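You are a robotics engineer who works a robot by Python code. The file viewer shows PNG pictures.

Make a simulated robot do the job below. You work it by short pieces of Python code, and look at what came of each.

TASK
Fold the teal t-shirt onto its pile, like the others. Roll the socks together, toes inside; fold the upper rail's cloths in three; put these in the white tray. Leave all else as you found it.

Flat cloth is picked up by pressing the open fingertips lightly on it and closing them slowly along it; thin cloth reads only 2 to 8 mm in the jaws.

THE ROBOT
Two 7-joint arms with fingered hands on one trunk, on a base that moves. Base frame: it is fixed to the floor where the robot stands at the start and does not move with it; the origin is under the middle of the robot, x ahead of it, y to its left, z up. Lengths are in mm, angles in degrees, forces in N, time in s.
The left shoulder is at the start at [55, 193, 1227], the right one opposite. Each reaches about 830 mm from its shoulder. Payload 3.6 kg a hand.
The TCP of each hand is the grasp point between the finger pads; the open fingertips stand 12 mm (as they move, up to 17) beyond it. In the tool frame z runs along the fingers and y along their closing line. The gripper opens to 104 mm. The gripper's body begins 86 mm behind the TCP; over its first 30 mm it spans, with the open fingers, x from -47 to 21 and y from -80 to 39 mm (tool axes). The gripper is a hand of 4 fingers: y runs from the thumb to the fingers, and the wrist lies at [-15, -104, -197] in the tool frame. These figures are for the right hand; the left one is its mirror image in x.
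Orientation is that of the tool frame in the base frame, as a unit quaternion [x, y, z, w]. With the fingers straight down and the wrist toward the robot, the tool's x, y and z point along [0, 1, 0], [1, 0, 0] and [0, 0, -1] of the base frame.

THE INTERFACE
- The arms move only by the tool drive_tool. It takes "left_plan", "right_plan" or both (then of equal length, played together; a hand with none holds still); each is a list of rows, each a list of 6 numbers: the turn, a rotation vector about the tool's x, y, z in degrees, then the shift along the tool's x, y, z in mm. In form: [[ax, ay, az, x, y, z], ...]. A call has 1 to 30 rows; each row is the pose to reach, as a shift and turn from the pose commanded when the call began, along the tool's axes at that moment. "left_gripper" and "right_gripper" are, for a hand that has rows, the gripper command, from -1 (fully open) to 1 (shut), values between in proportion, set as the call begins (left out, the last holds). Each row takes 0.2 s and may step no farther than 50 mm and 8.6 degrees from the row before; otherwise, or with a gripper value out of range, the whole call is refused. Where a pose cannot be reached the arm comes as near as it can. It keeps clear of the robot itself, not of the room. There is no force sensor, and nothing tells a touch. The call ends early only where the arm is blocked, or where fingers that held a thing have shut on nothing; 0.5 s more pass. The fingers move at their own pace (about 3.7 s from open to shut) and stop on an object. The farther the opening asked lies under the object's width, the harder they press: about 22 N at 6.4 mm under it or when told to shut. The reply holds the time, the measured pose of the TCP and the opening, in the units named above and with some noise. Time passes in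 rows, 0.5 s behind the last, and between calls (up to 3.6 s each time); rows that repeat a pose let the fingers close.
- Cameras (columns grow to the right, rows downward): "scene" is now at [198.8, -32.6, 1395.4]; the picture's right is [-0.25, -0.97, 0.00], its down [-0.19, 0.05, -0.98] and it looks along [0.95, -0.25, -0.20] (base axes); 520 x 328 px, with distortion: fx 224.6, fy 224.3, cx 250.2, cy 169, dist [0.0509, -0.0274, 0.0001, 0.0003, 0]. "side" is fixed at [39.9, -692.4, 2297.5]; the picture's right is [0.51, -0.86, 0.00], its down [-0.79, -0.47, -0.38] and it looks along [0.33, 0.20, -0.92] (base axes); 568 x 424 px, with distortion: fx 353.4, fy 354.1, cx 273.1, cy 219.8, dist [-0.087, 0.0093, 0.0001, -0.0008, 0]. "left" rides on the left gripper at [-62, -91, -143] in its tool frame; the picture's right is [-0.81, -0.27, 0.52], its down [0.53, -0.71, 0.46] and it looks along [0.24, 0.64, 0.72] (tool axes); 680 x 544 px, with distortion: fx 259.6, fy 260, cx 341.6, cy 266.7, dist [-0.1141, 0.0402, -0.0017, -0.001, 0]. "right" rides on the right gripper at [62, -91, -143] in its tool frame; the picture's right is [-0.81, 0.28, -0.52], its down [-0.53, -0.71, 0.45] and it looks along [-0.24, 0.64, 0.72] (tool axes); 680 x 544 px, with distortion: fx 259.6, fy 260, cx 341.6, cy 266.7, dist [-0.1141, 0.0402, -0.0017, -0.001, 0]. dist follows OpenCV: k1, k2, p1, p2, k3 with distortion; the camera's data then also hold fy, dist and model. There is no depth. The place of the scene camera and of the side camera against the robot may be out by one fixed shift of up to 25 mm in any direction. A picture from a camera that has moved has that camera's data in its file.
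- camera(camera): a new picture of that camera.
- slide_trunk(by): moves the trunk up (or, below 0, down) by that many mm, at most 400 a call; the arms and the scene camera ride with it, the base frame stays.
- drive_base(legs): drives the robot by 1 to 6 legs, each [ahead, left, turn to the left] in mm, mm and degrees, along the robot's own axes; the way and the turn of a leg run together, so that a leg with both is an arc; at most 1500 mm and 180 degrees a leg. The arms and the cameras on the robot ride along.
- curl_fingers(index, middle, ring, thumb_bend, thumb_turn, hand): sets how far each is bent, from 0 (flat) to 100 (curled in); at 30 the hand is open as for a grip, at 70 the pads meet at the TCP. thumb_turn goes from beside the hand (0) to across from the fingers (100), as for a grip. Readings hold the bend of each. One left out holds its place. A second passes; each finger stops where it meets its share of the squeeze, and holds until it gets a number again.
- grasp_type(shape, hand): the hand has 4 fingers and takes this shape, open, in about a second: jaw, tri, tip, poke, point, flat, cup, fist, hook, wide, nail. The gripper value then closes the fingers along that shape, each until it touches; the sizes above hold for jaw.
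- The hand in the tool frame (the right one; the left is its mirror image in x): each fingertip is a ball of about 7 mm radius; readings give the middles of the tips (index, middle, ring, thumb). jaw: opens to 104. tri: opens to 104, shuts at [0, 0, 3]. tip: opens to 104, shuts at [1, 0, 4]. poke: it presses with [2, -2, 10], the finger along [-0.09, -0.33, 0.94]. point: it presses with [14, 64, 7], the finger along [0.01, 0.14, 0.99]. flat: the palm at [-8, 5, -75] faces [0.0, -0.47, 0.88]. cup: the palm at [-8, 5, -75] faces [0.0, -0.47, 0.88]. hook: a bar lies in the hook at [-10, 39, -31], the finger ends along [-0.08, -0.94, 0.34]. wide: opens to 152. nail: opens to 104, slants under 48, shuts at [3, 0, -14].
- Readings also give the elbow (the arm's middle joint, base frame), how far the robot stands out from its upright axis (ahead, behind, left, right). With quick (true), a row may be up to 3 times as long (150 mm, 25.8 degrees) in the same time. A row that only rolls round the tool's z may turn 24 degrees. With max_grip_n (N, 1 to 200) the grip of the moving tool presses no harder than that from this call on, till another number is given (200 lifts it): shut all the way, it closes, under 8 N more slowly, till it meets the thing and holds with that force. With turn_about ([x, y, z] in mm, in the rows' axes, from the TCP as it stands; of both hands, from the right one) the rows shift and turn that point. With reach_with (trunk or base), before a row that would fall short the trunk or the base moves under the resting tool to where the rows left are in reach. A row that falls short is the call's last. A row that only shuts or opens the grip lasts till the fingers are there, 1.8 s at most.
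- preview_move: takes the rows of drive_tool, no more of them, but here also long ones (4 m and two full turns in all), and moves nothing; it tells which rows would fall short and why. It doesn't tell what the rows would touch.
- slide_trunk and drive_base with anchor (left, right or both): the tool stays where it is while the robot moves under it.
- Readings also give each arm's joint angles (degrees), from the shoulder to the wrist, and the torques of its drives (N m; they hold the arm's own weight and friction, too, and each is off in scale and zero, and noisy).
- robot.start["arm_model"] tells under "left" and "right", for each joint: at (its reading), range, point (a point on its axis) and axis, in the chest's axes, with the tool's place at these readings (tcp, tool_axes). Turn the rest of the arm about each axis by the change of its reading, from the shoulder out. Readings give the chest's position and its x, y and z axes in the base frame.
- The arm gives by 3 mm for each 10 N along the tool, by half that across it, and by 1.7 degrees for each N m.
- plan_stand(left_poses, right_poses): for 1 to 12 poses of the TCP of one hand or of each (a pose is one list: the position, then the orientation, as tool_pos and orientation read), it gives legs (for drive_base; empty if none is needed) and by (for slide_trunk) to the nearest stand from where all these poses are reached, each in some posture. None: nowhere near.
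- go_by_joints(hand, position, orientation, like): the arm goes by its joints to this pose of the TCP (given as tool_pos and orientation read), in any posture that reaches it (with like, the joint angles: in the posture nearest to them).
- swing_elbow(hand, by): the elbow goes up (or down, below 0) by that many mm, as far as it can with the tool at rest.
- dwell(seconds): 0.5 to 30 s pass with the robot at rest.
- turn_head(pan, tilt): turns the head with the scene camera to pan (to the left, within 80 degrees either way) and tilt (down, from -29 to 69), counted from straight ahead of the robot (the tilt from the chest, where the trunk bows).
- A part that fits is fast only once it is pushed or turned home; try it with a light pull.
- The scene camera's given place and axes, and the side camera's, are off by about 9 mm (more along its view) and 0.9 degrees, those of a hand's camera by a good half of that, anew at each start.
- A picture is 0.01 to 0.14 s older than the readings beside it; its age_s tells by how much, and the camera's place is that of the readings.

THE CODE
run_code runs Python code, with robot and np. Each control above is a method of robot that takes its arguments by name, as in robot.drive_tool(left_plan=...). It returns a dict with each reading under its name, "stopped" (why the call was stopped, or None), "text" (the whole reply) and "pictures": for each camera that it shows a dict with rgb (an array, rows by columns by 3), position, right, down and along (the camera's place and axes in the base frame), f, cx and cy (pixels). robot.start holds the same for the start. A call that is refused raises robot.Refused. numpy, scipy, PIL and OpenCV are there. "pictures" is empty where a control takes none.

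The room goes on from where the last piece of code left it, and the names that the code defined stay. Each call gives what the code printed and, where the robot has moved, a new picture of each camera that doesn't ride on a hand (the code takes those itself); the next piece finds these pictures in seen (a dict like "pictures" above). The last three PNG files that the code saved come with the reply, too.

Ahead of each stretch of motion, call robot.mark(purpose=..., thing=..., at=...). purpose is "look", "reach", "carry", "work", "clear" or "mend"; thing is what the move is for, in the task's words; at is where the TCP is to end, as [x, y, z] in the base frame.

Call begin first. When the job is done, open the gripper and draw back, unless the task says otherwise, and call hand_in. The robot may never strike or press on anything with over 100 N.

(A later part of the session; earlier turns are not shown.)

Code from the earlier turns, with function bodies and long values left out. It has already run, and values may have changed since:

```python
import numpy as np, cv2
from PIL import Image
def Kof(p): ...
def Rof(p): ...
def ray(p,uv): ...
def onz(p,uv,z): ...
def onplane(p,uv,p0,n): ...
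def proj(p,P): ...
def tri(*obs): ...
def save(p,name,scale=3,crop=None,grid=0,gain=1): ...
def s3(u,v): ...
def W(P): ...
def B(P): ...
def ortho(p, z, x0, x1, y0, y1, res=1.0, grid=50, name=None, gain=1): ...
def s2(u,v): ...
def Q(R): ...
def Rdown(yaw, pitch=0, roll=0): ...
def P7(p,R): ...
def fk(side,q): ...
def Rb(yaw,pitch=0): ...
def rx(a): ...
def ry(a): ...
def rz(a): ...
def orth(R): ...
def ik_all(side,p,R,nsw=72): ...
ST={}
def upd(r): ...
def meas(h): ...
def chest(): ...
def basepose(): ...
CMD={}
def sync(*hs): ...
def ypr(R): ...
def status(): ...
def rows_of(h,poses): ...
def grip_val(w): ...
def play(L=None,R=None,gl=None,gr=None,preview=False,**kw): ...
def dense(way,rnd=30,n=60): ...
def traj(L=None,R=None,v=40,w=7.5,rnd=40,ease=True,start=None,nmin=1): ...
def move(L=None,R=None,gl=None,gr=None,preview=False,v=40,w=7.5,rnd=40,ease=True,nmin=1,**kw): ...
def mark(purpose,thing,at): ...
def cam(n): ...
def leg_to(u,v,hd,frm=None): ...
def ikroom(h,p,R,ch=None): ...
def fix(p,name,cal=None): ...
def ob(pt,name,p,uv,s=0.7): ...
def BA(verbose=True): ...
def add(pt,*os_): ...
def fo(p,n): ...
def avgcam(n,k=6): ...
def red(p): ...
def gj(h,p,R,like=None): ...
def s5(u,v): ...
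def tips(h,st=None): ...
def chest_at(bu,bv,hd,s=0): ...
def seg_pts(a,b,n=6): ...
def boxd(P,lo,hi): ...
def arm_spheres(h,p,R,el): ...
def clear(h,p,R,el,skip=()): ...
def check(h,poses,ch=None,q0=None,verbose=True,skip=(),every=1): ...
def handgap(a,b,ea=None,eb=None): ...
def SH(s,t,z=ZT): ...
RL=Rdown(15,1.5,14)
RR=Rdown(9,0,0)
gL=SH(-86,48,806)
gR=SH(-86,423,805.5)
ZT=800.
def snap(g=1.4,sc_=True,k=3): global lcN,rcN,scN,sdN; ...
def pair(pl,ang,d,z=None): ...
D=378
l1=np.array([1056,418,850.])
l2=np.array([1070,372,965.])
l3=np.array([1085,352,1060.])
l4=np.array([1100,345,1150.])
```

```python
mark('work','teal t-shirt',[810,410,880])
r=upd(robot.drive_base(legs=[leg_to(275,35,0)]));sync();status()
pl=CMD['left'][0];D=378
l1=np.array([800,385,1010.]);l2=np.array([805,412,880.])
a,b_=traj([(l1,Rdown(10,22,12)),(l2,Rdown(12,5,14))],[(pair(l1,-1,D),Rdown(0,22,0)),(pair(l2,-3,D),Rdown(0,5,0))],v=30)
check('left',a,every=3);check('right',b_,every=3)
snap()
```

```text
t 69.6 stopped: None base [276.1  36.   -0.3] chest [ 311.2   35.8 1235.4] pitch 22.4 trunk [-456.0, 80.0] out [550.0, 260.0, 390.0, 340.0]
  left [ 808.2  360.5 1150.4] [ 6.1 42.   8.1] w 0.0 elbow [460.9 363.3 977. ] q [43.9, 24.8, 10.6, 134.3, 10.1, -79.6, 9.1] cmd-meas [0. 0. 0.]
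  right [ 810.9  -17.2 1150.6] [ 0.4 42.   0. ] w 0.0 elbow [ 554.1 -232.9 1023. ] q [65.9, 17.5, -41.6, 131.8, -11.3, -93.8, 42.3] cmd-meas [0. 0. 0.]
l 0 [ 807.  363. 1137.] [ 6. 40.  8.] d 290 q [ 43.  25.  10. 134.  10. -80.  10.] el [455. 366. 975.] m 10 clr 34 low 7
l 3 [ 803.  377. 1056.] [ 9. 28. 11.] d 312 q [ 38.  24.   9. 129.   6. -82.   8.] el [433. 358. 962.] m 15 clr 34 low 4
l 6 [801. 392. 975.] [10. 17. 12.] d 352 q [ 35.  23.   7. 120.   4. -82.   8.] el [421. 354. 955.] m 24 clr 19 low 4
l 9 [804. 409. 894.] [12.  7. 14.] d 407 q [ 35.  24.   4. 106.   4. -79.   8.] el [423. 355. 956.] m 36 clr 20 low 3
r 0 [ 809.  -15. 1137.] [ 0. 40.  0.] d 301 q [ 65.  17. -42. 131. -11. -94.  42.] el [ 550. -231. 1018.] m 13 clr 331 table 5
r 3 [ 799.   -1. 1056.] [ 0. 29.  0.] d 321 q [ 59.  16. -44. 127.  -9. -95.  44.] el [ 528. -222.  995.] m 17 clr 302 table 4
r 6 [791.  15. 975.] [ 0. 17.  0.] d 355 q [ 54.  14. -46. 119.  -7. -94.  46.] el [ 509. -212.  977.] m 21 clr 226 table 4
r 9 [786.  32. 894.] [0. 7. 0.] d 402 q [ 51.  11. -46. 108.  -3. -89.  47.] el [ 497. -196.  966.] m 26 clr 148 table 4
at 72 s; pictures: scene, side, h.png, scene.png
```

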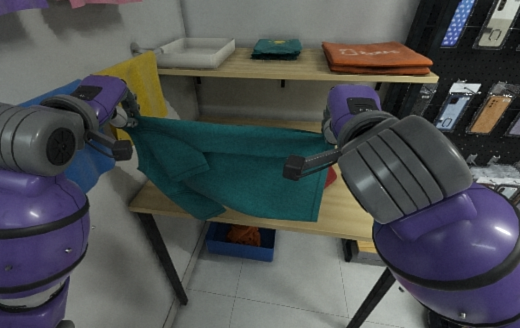

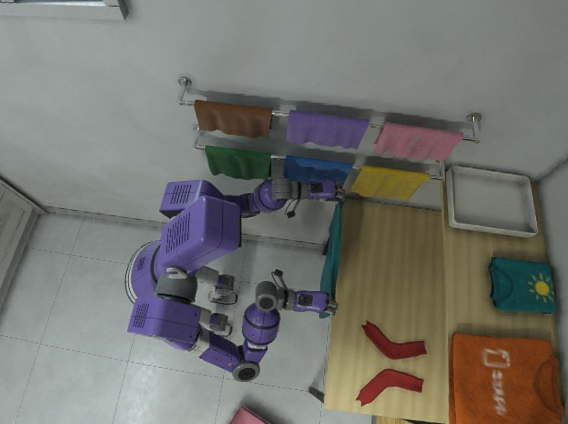

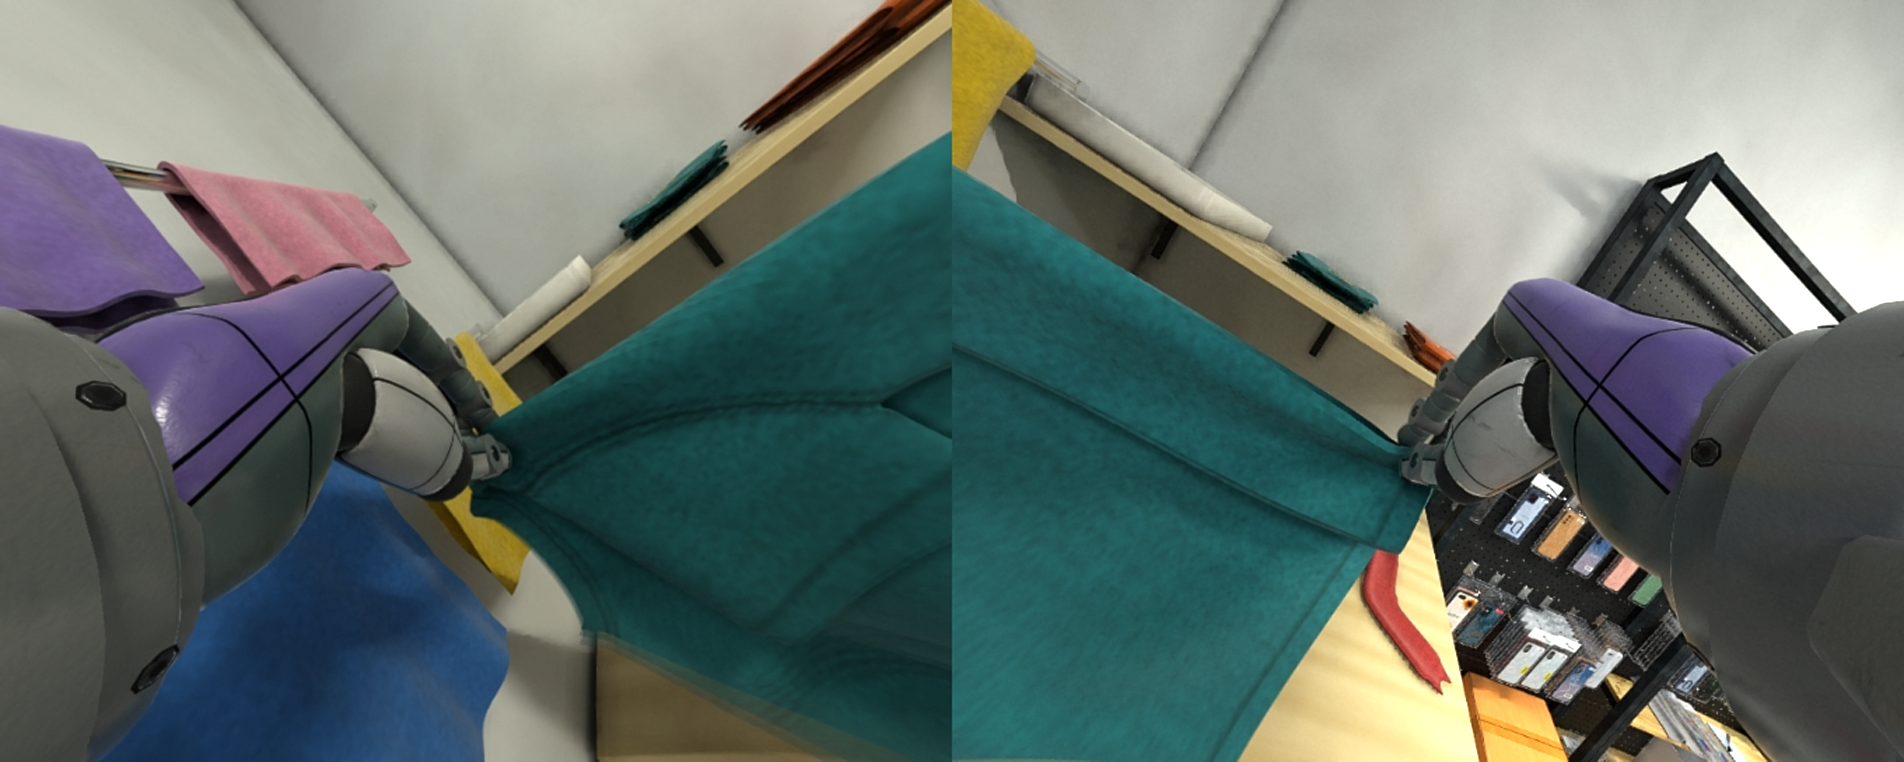

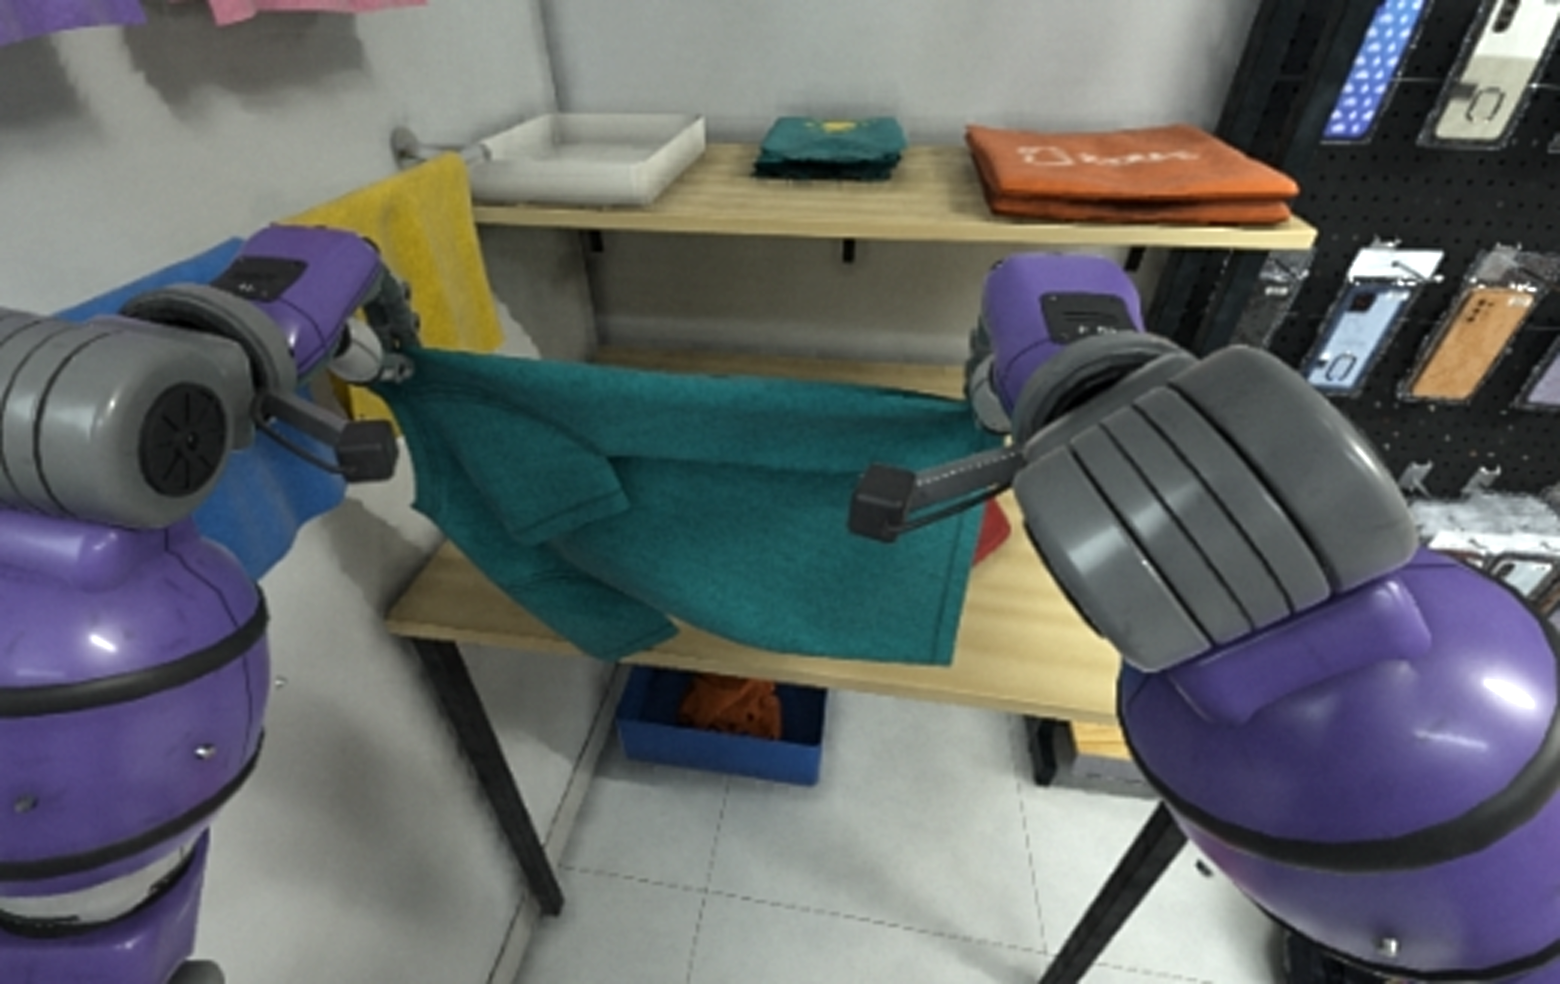

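```python
l1=np.array([805,380,1010.]);l2=np.array([810,405,865.]);l3=np.array([930,408,855.])
mark('work','teal t-shirt',l3)
move([(l1,Rdown(10,22,14)),(l2,Rdown(14,5,16)),(l3,Rdown(14,5,16))],[(pair(l1,-1,D),Rdown(0,22,0)),(pair(l2,-2,D),Rdown(0,5,0)),(pair(l3,-2,D),Rdown(0,5,0))],v=[32,30,22]);status()
snap(k=1)
```

```text
t 76.5 stopped: None base [275.7  36.   -0.3] chest [ 311.5   35.9 1234.8] pitch 22.5 trunk [-456.0, 80.0] out [700.0, 260.0, 410.0, 260.0]
  left [930.8 408.7 854.3] [14.   5.1 15.9] w 0.0 elbow [ 535.8  316.8 1008. ] q [60.1, 17.1, -4.8, 64.2, -5.8, -62.7, 9.4] cmd-meas [-0.8 -0.7  0.7]
  right [917.8  30.5 854.4] [-0.2  5.1 -0.1] w 0.0 elbow [ 560.5 -150.  1016. ] q [66.2, 2.3, -42.7, 67.6, 3.0, -67.3, 41.4] cmd-meas [-1.  -0.3  0.6]
at 78 s; pictures: scene, side, h.png, scene.png
```

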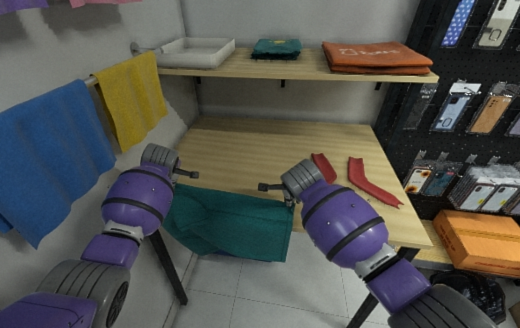

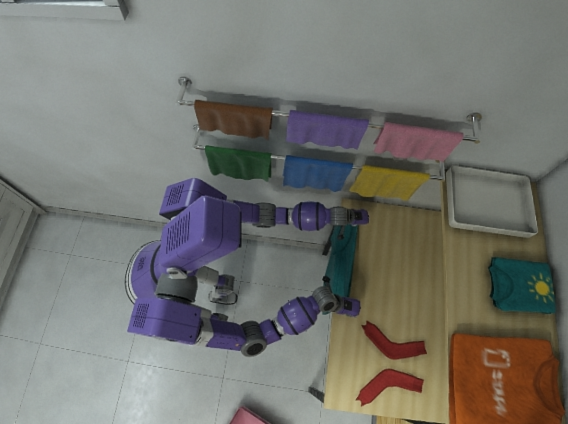

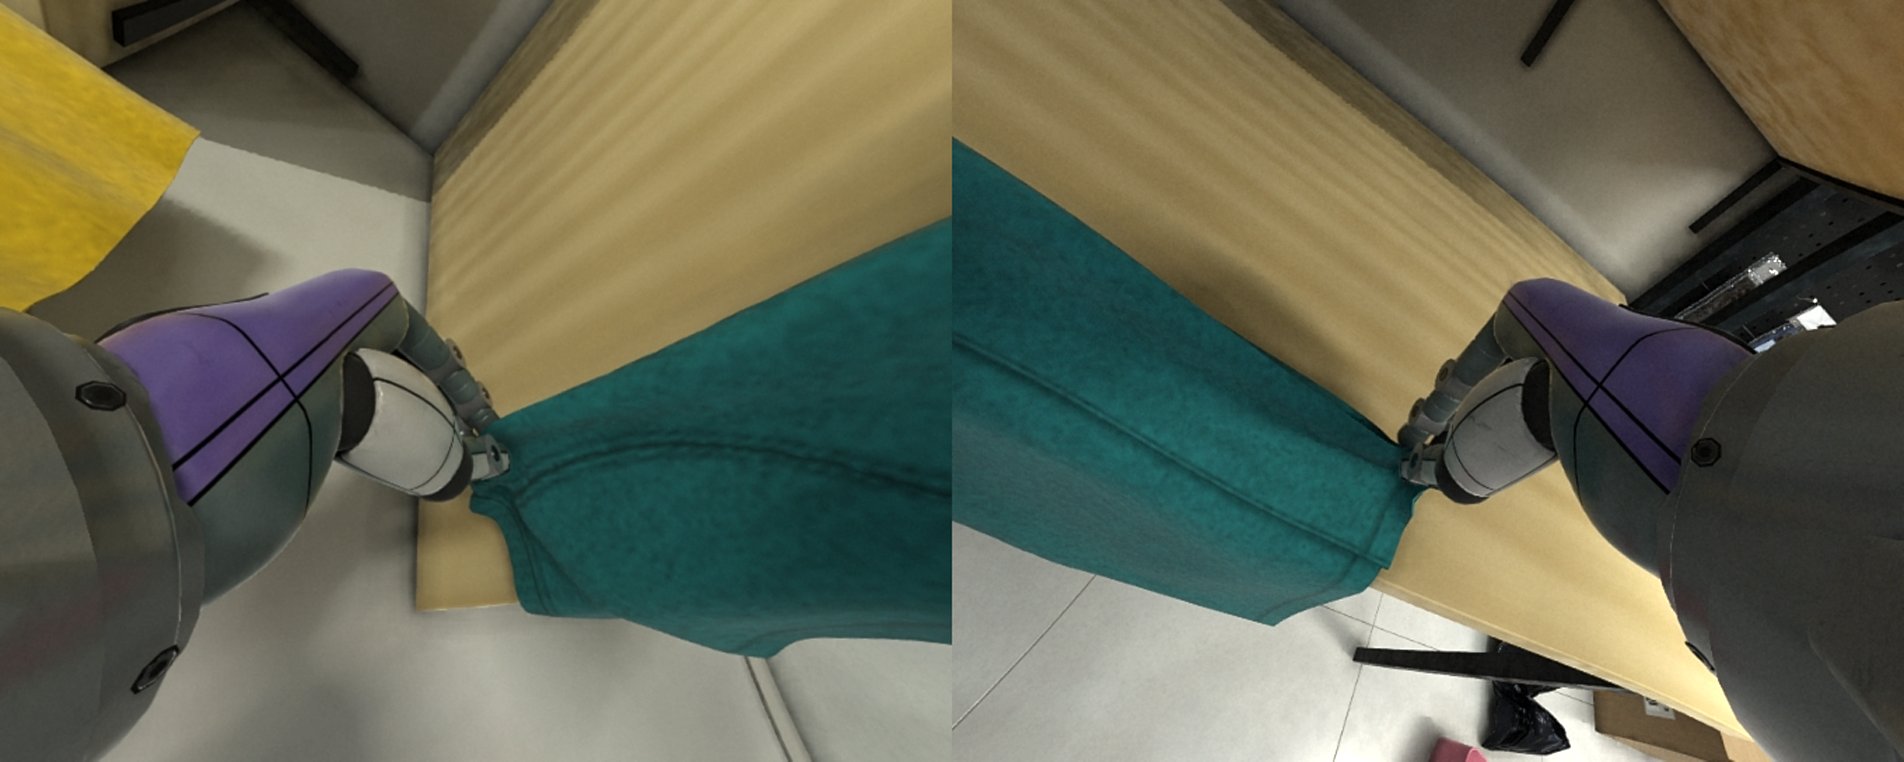

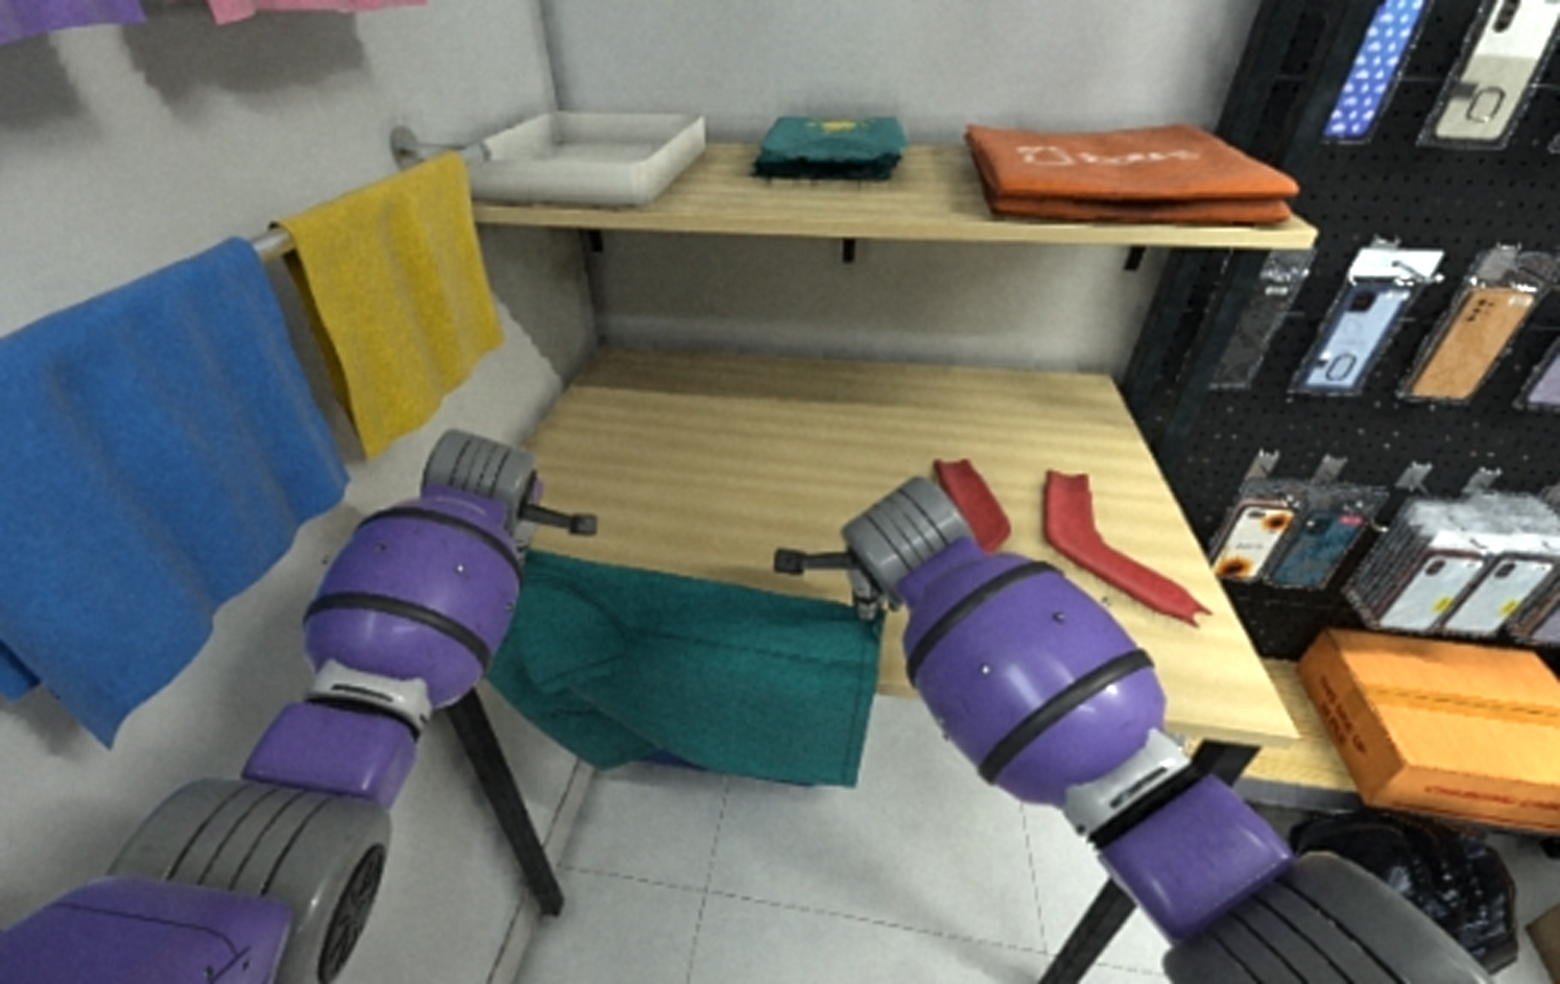

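```python
mark('work','teal t-shirt',[1220,408,854])
r=upd(robot.drive_base(legs=[leg_to(565,36,-0.3)]));sync();status()
snap(k=1)
def topv(name='o1.png',z=None,box=(820,1350,-380,540),res=1.0,cams=('side','scene'),gain=1.5,grid=50,vert=True):
    P={'side':sdN,'scene':scN,'left':lcN,'right':rcN}
    ims=[ortho(fix(P[c],c),ZT+2 if z is None else z,*box,res,grid,gain=gain) for c in cams]
    Image.fromarray(np.vstack(ims) if vert else np.hstack(ims)).save(name)
topv()
```

```text
t 80.1 stopped: None base [561.7  35.5  -0.2] chest [ 601.4   36.6 1234.8] pitch 22.5 trunk [-456.0, 80.0] out [700.0, 260.0, 410.0, 260.0]
  left [1219.9  410.5  854. ] [14.1  5.  15.9] w 0.0 elbow [ 824.8  318.4 1008. ] q [60.1, 17.1, -4.8, 64.2, -5.8, -62.8, 9.4] cmd-meas [0. 0. 0.]
  right [1207.7   32.1  854.3] [ 0.1  5.1 -0.1] w 0.0 elbow [ 850.1 -149.7 1016. ] q [66.2, 2.4, -42.7, 67.6, 3.1, -67.3, 41.4] cmd-meas [0. 0. 0.]
at 80 s; pictures: scene, side, h.png, scene.png, o1.png
```

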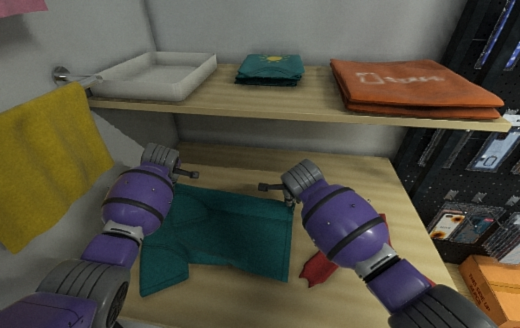

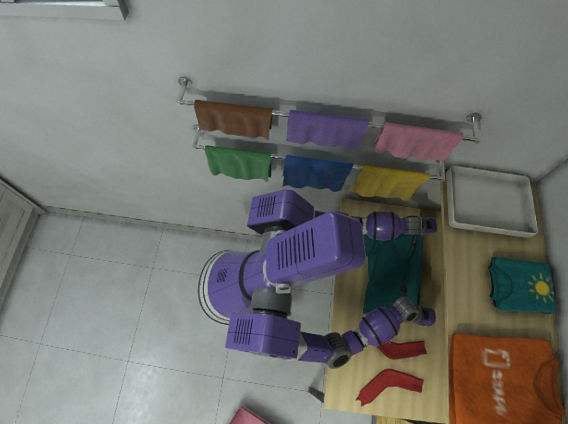

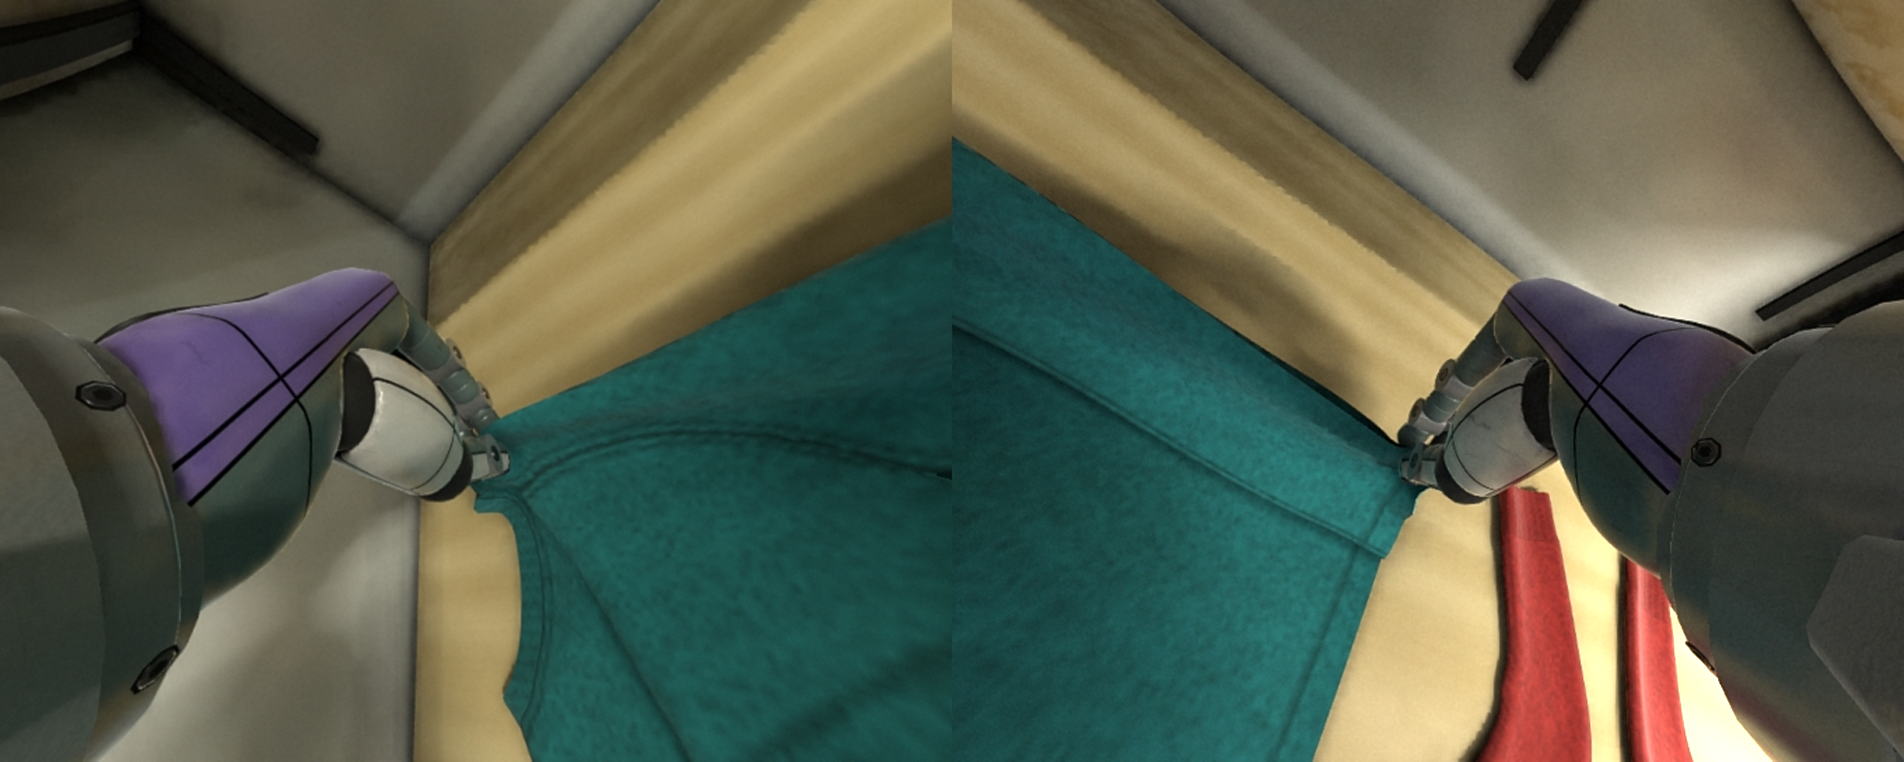

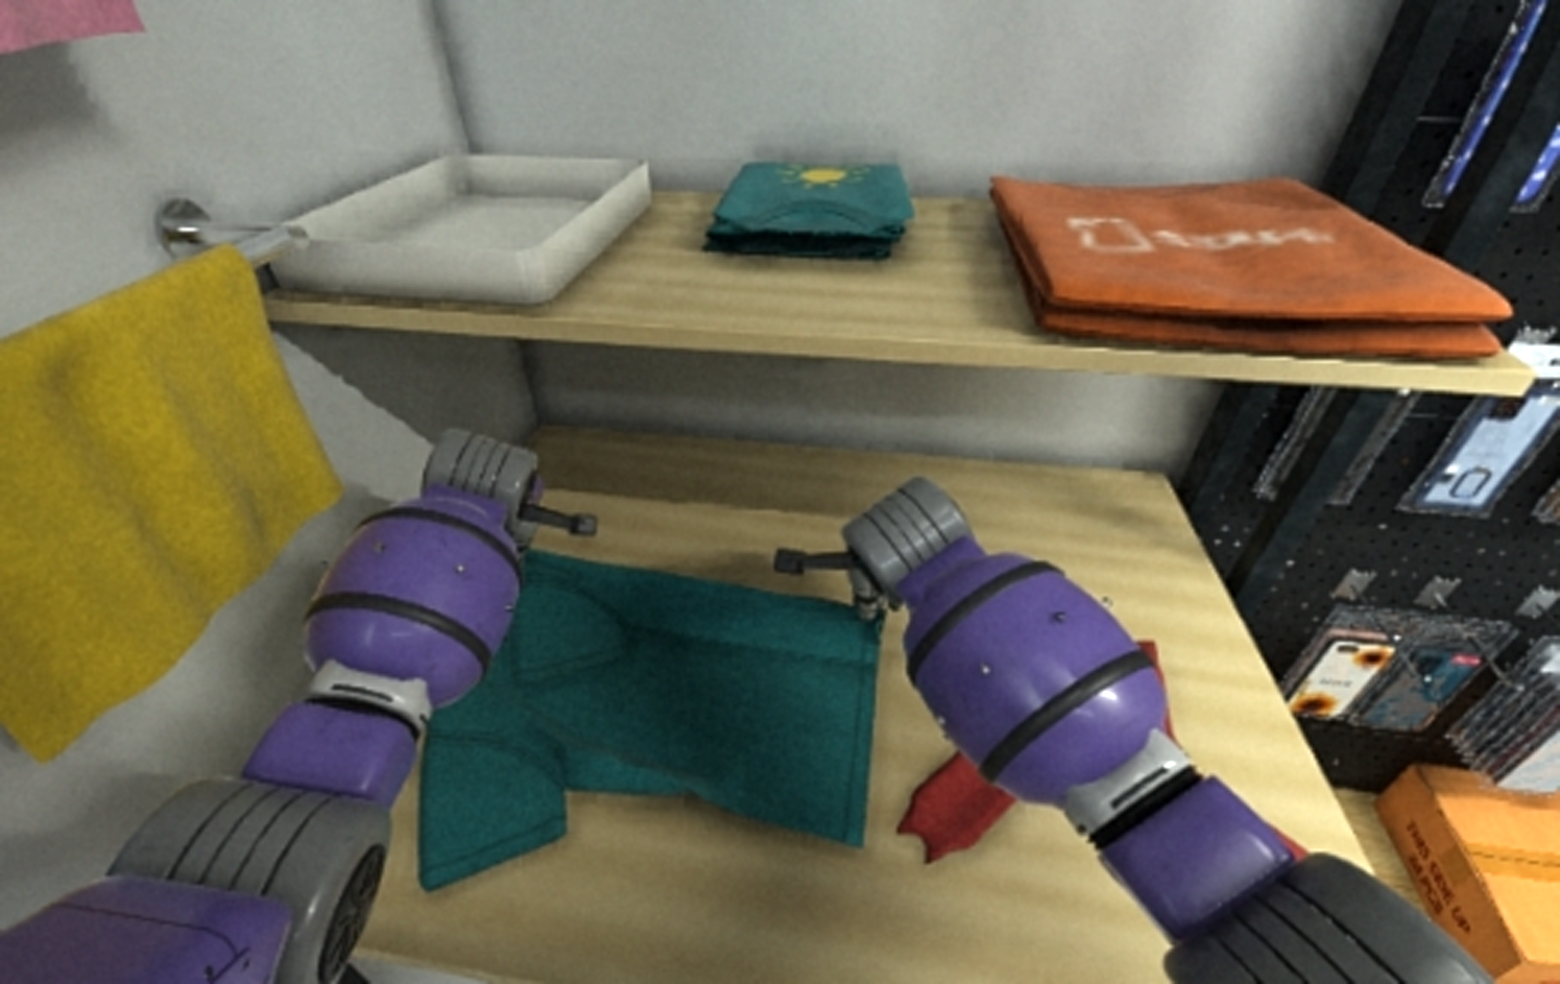

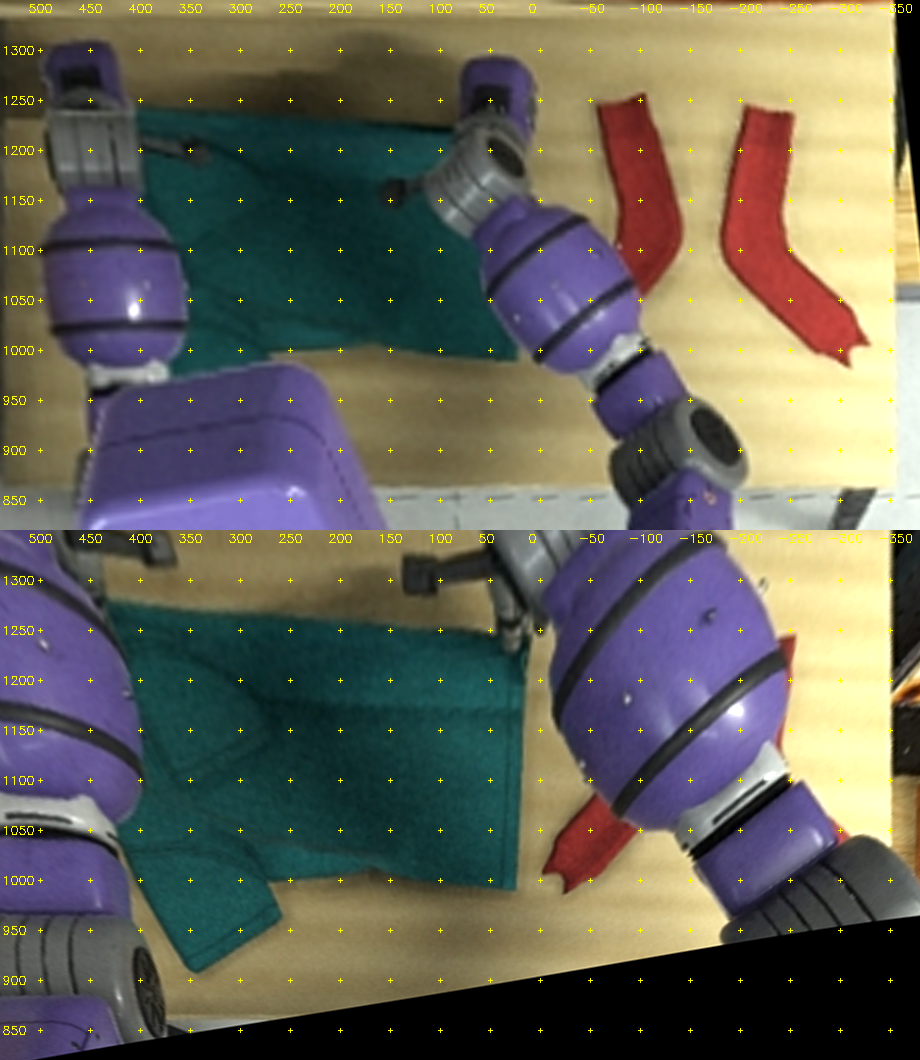

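```python
l1=np.array([1232,410,820.]);r1=pair(l1,-2,D)
mark('work','teal t-shirt',l1)
move([(l1,Rdown(14,-2,15))],[(r1,Rdown(0,-2,0))],v=14)
mark('clear','teal t-shirt',l1+[30,0,60])
def seq(p,R,offs): return [(np.array(p,float)+o[:3],(R(o[3]) if callable(R) else R)) for o in [np.array(x,float) for x in offs]]
offs=[(0,0,0,-2),(2,0,1,-1),(6,0,2,0),(11,0,3,2),(16,0,4,4),(22,0,6,6),(29,0,10,8),(35,0,20,10),(36,0,38,12),(28,0,55,13)]
play(seq(l1,lambda p:Rdown(14,p,15),offs),seq(r1,lambda p:Rdown(0,p,0),offs),gl=grip_val(46),gr=grip_val(46));status()
snap(k=2)
```

```text
t 84.5 stopped: None base [562.   35.5  -0.2] chest [ 601.2   36.5 1234.7] pitch 22.5 trunk [-456.0, 80.0] out [750.0, 260.0, 420.0, 260.0]
  left [1259.5  409.9  875.7] [14.2 13.2 14.7] w 46.9 elbow [ 839.5  312.2 1020. ] q [63.6, 16.1, -5.4, 59.0, -9.0, -53.3, 13.4] cmd-meas [ 0.5  0.1 -0.7]
  right [1246.6   31.6  875.1] [ 0.2 13.   0.1] w 46.1 elbow [ 862.  -147.1 1029. ] q [69.3, 2.0, -44.2, 62.7, -0.8, -59.0, 44.5] cmd-meas [ 0.2  0.7 -0.1]
at 85 s; pictures: scene, side, h.png, scene.png
```

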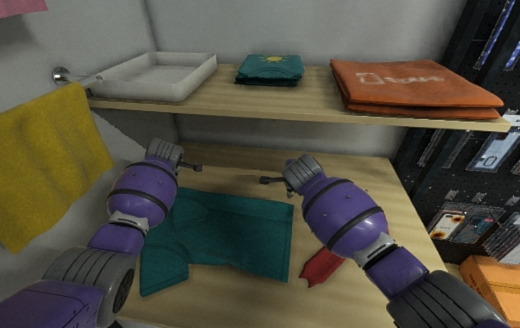

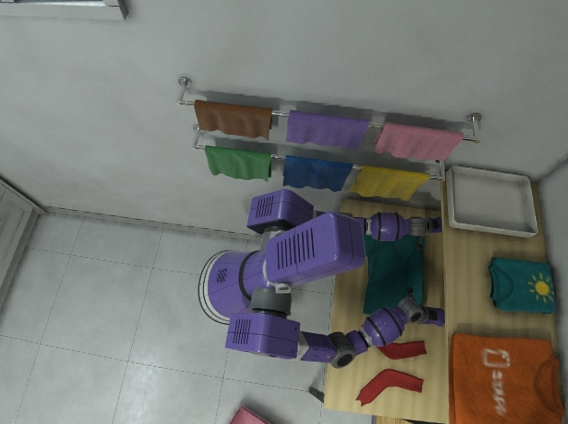

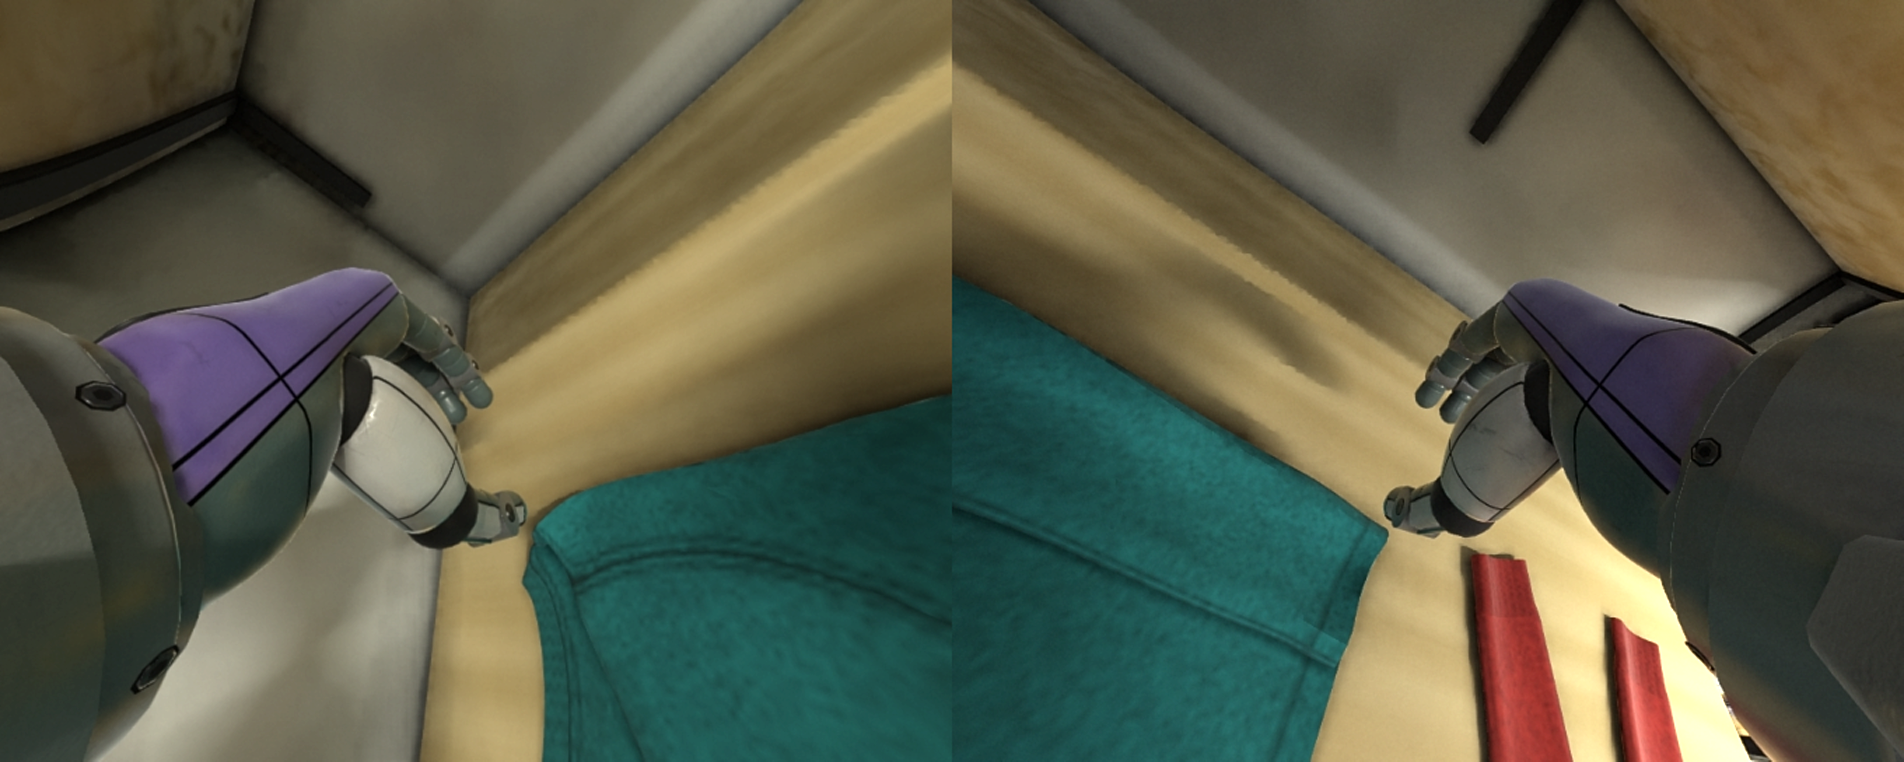

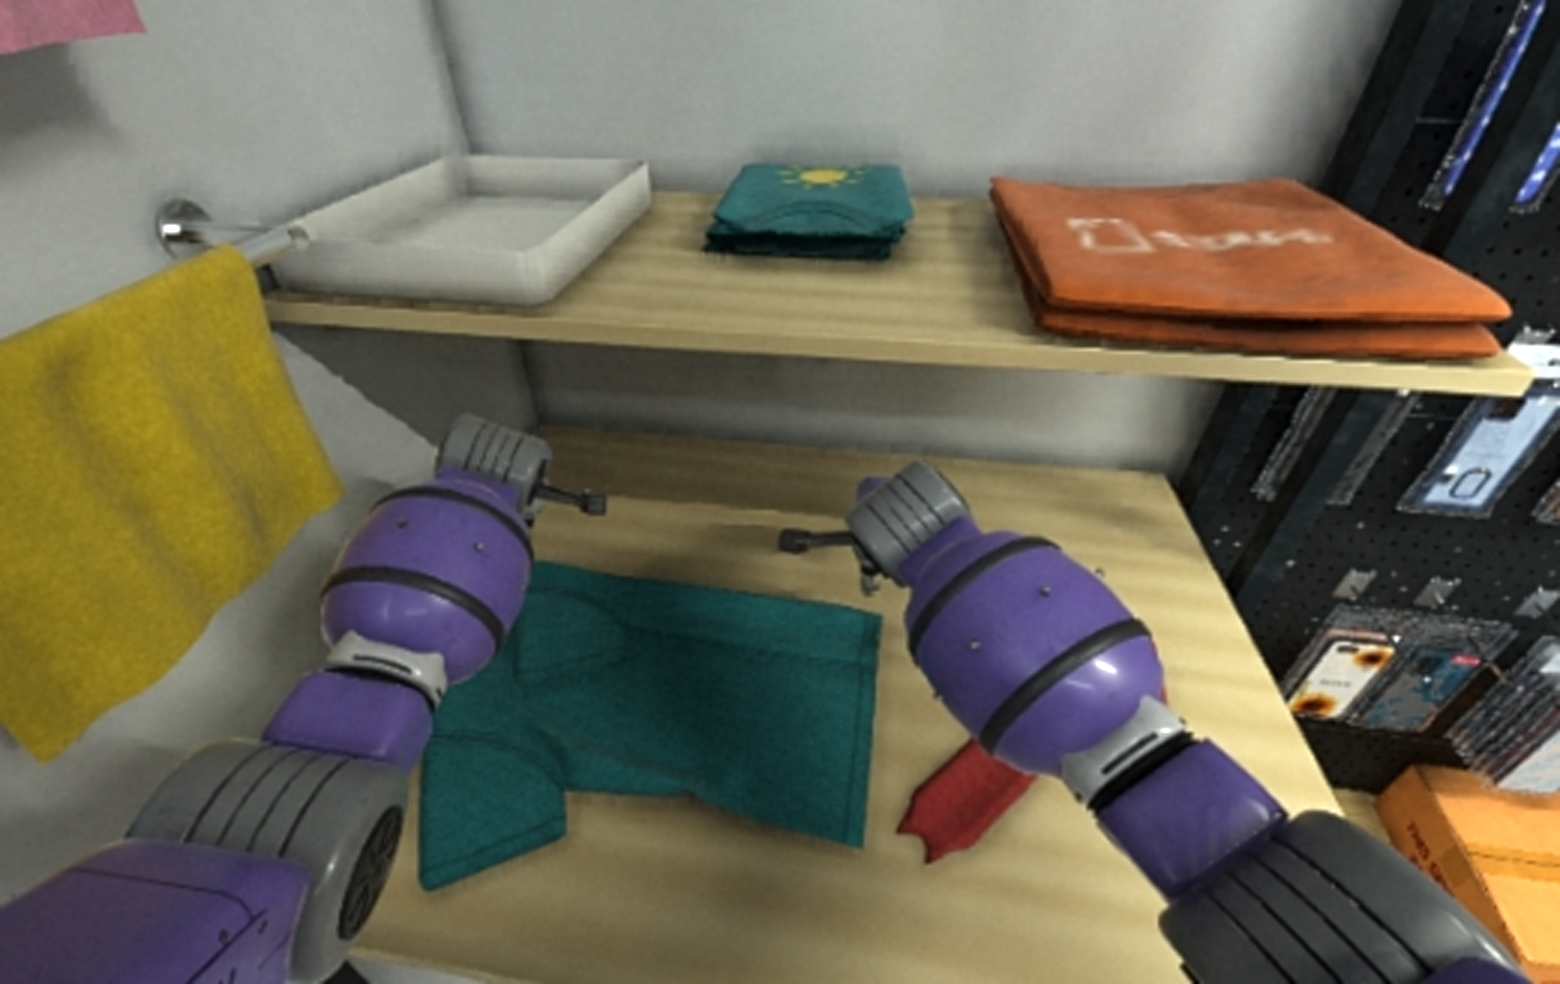

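```python
mark('reach','teal t-shirt',[955,315,860])
move([([1100,380,885],Rdown(22,5,8)),([955,315,868],Rdown(30,0,0))],[([1110,40,880],Rdown(0,5,0)),([1012,45,868],Rdown(0,0,0))],gl=grip_val(36),gr=grip_val(36),v=42,rnd=100);status()
snap(k=3,sc_=False);topv(box=(850,1300,-60,520),res=.8,cams=('left','right','scene','side'))
a=np.array(Image.open('o1.png'));h=a.shape[0]//2;Image.fromarray(np.hstack([a[:h],a[h:]])).save('o1.png')
```

```text
t 86.8 stopped: None base [562.1  35.4  -0.2] chest [ 601.2   36.5 1235.1] pitch 22.4 trunk [-456.0, 80.0] out [510.0, 260.0, 340.0, 300.0]
  left [954.3 314.7 868.6] [30.   0.2  0.2] w 36.9 elbow [605.6 297.2 922. ] q [14.3, 12.2, 4.1, 133.8, -5.8, -93.8, 29.2] cmd-meas [ 0.7  0.3 -0.6]
  right [1011.9   44.9  868.2] [-0.1  0.1  0.3] w 37.0 elbow [ 763.6 -195.8  952. ] q [46.6, 11.3, -50.1, 113.4, -2.8, -96.4, 50.9] cmd-meas [ 0.1  0.1 -0.2]
at 87 s; pictures: scene, side, h.png, o1.png
```

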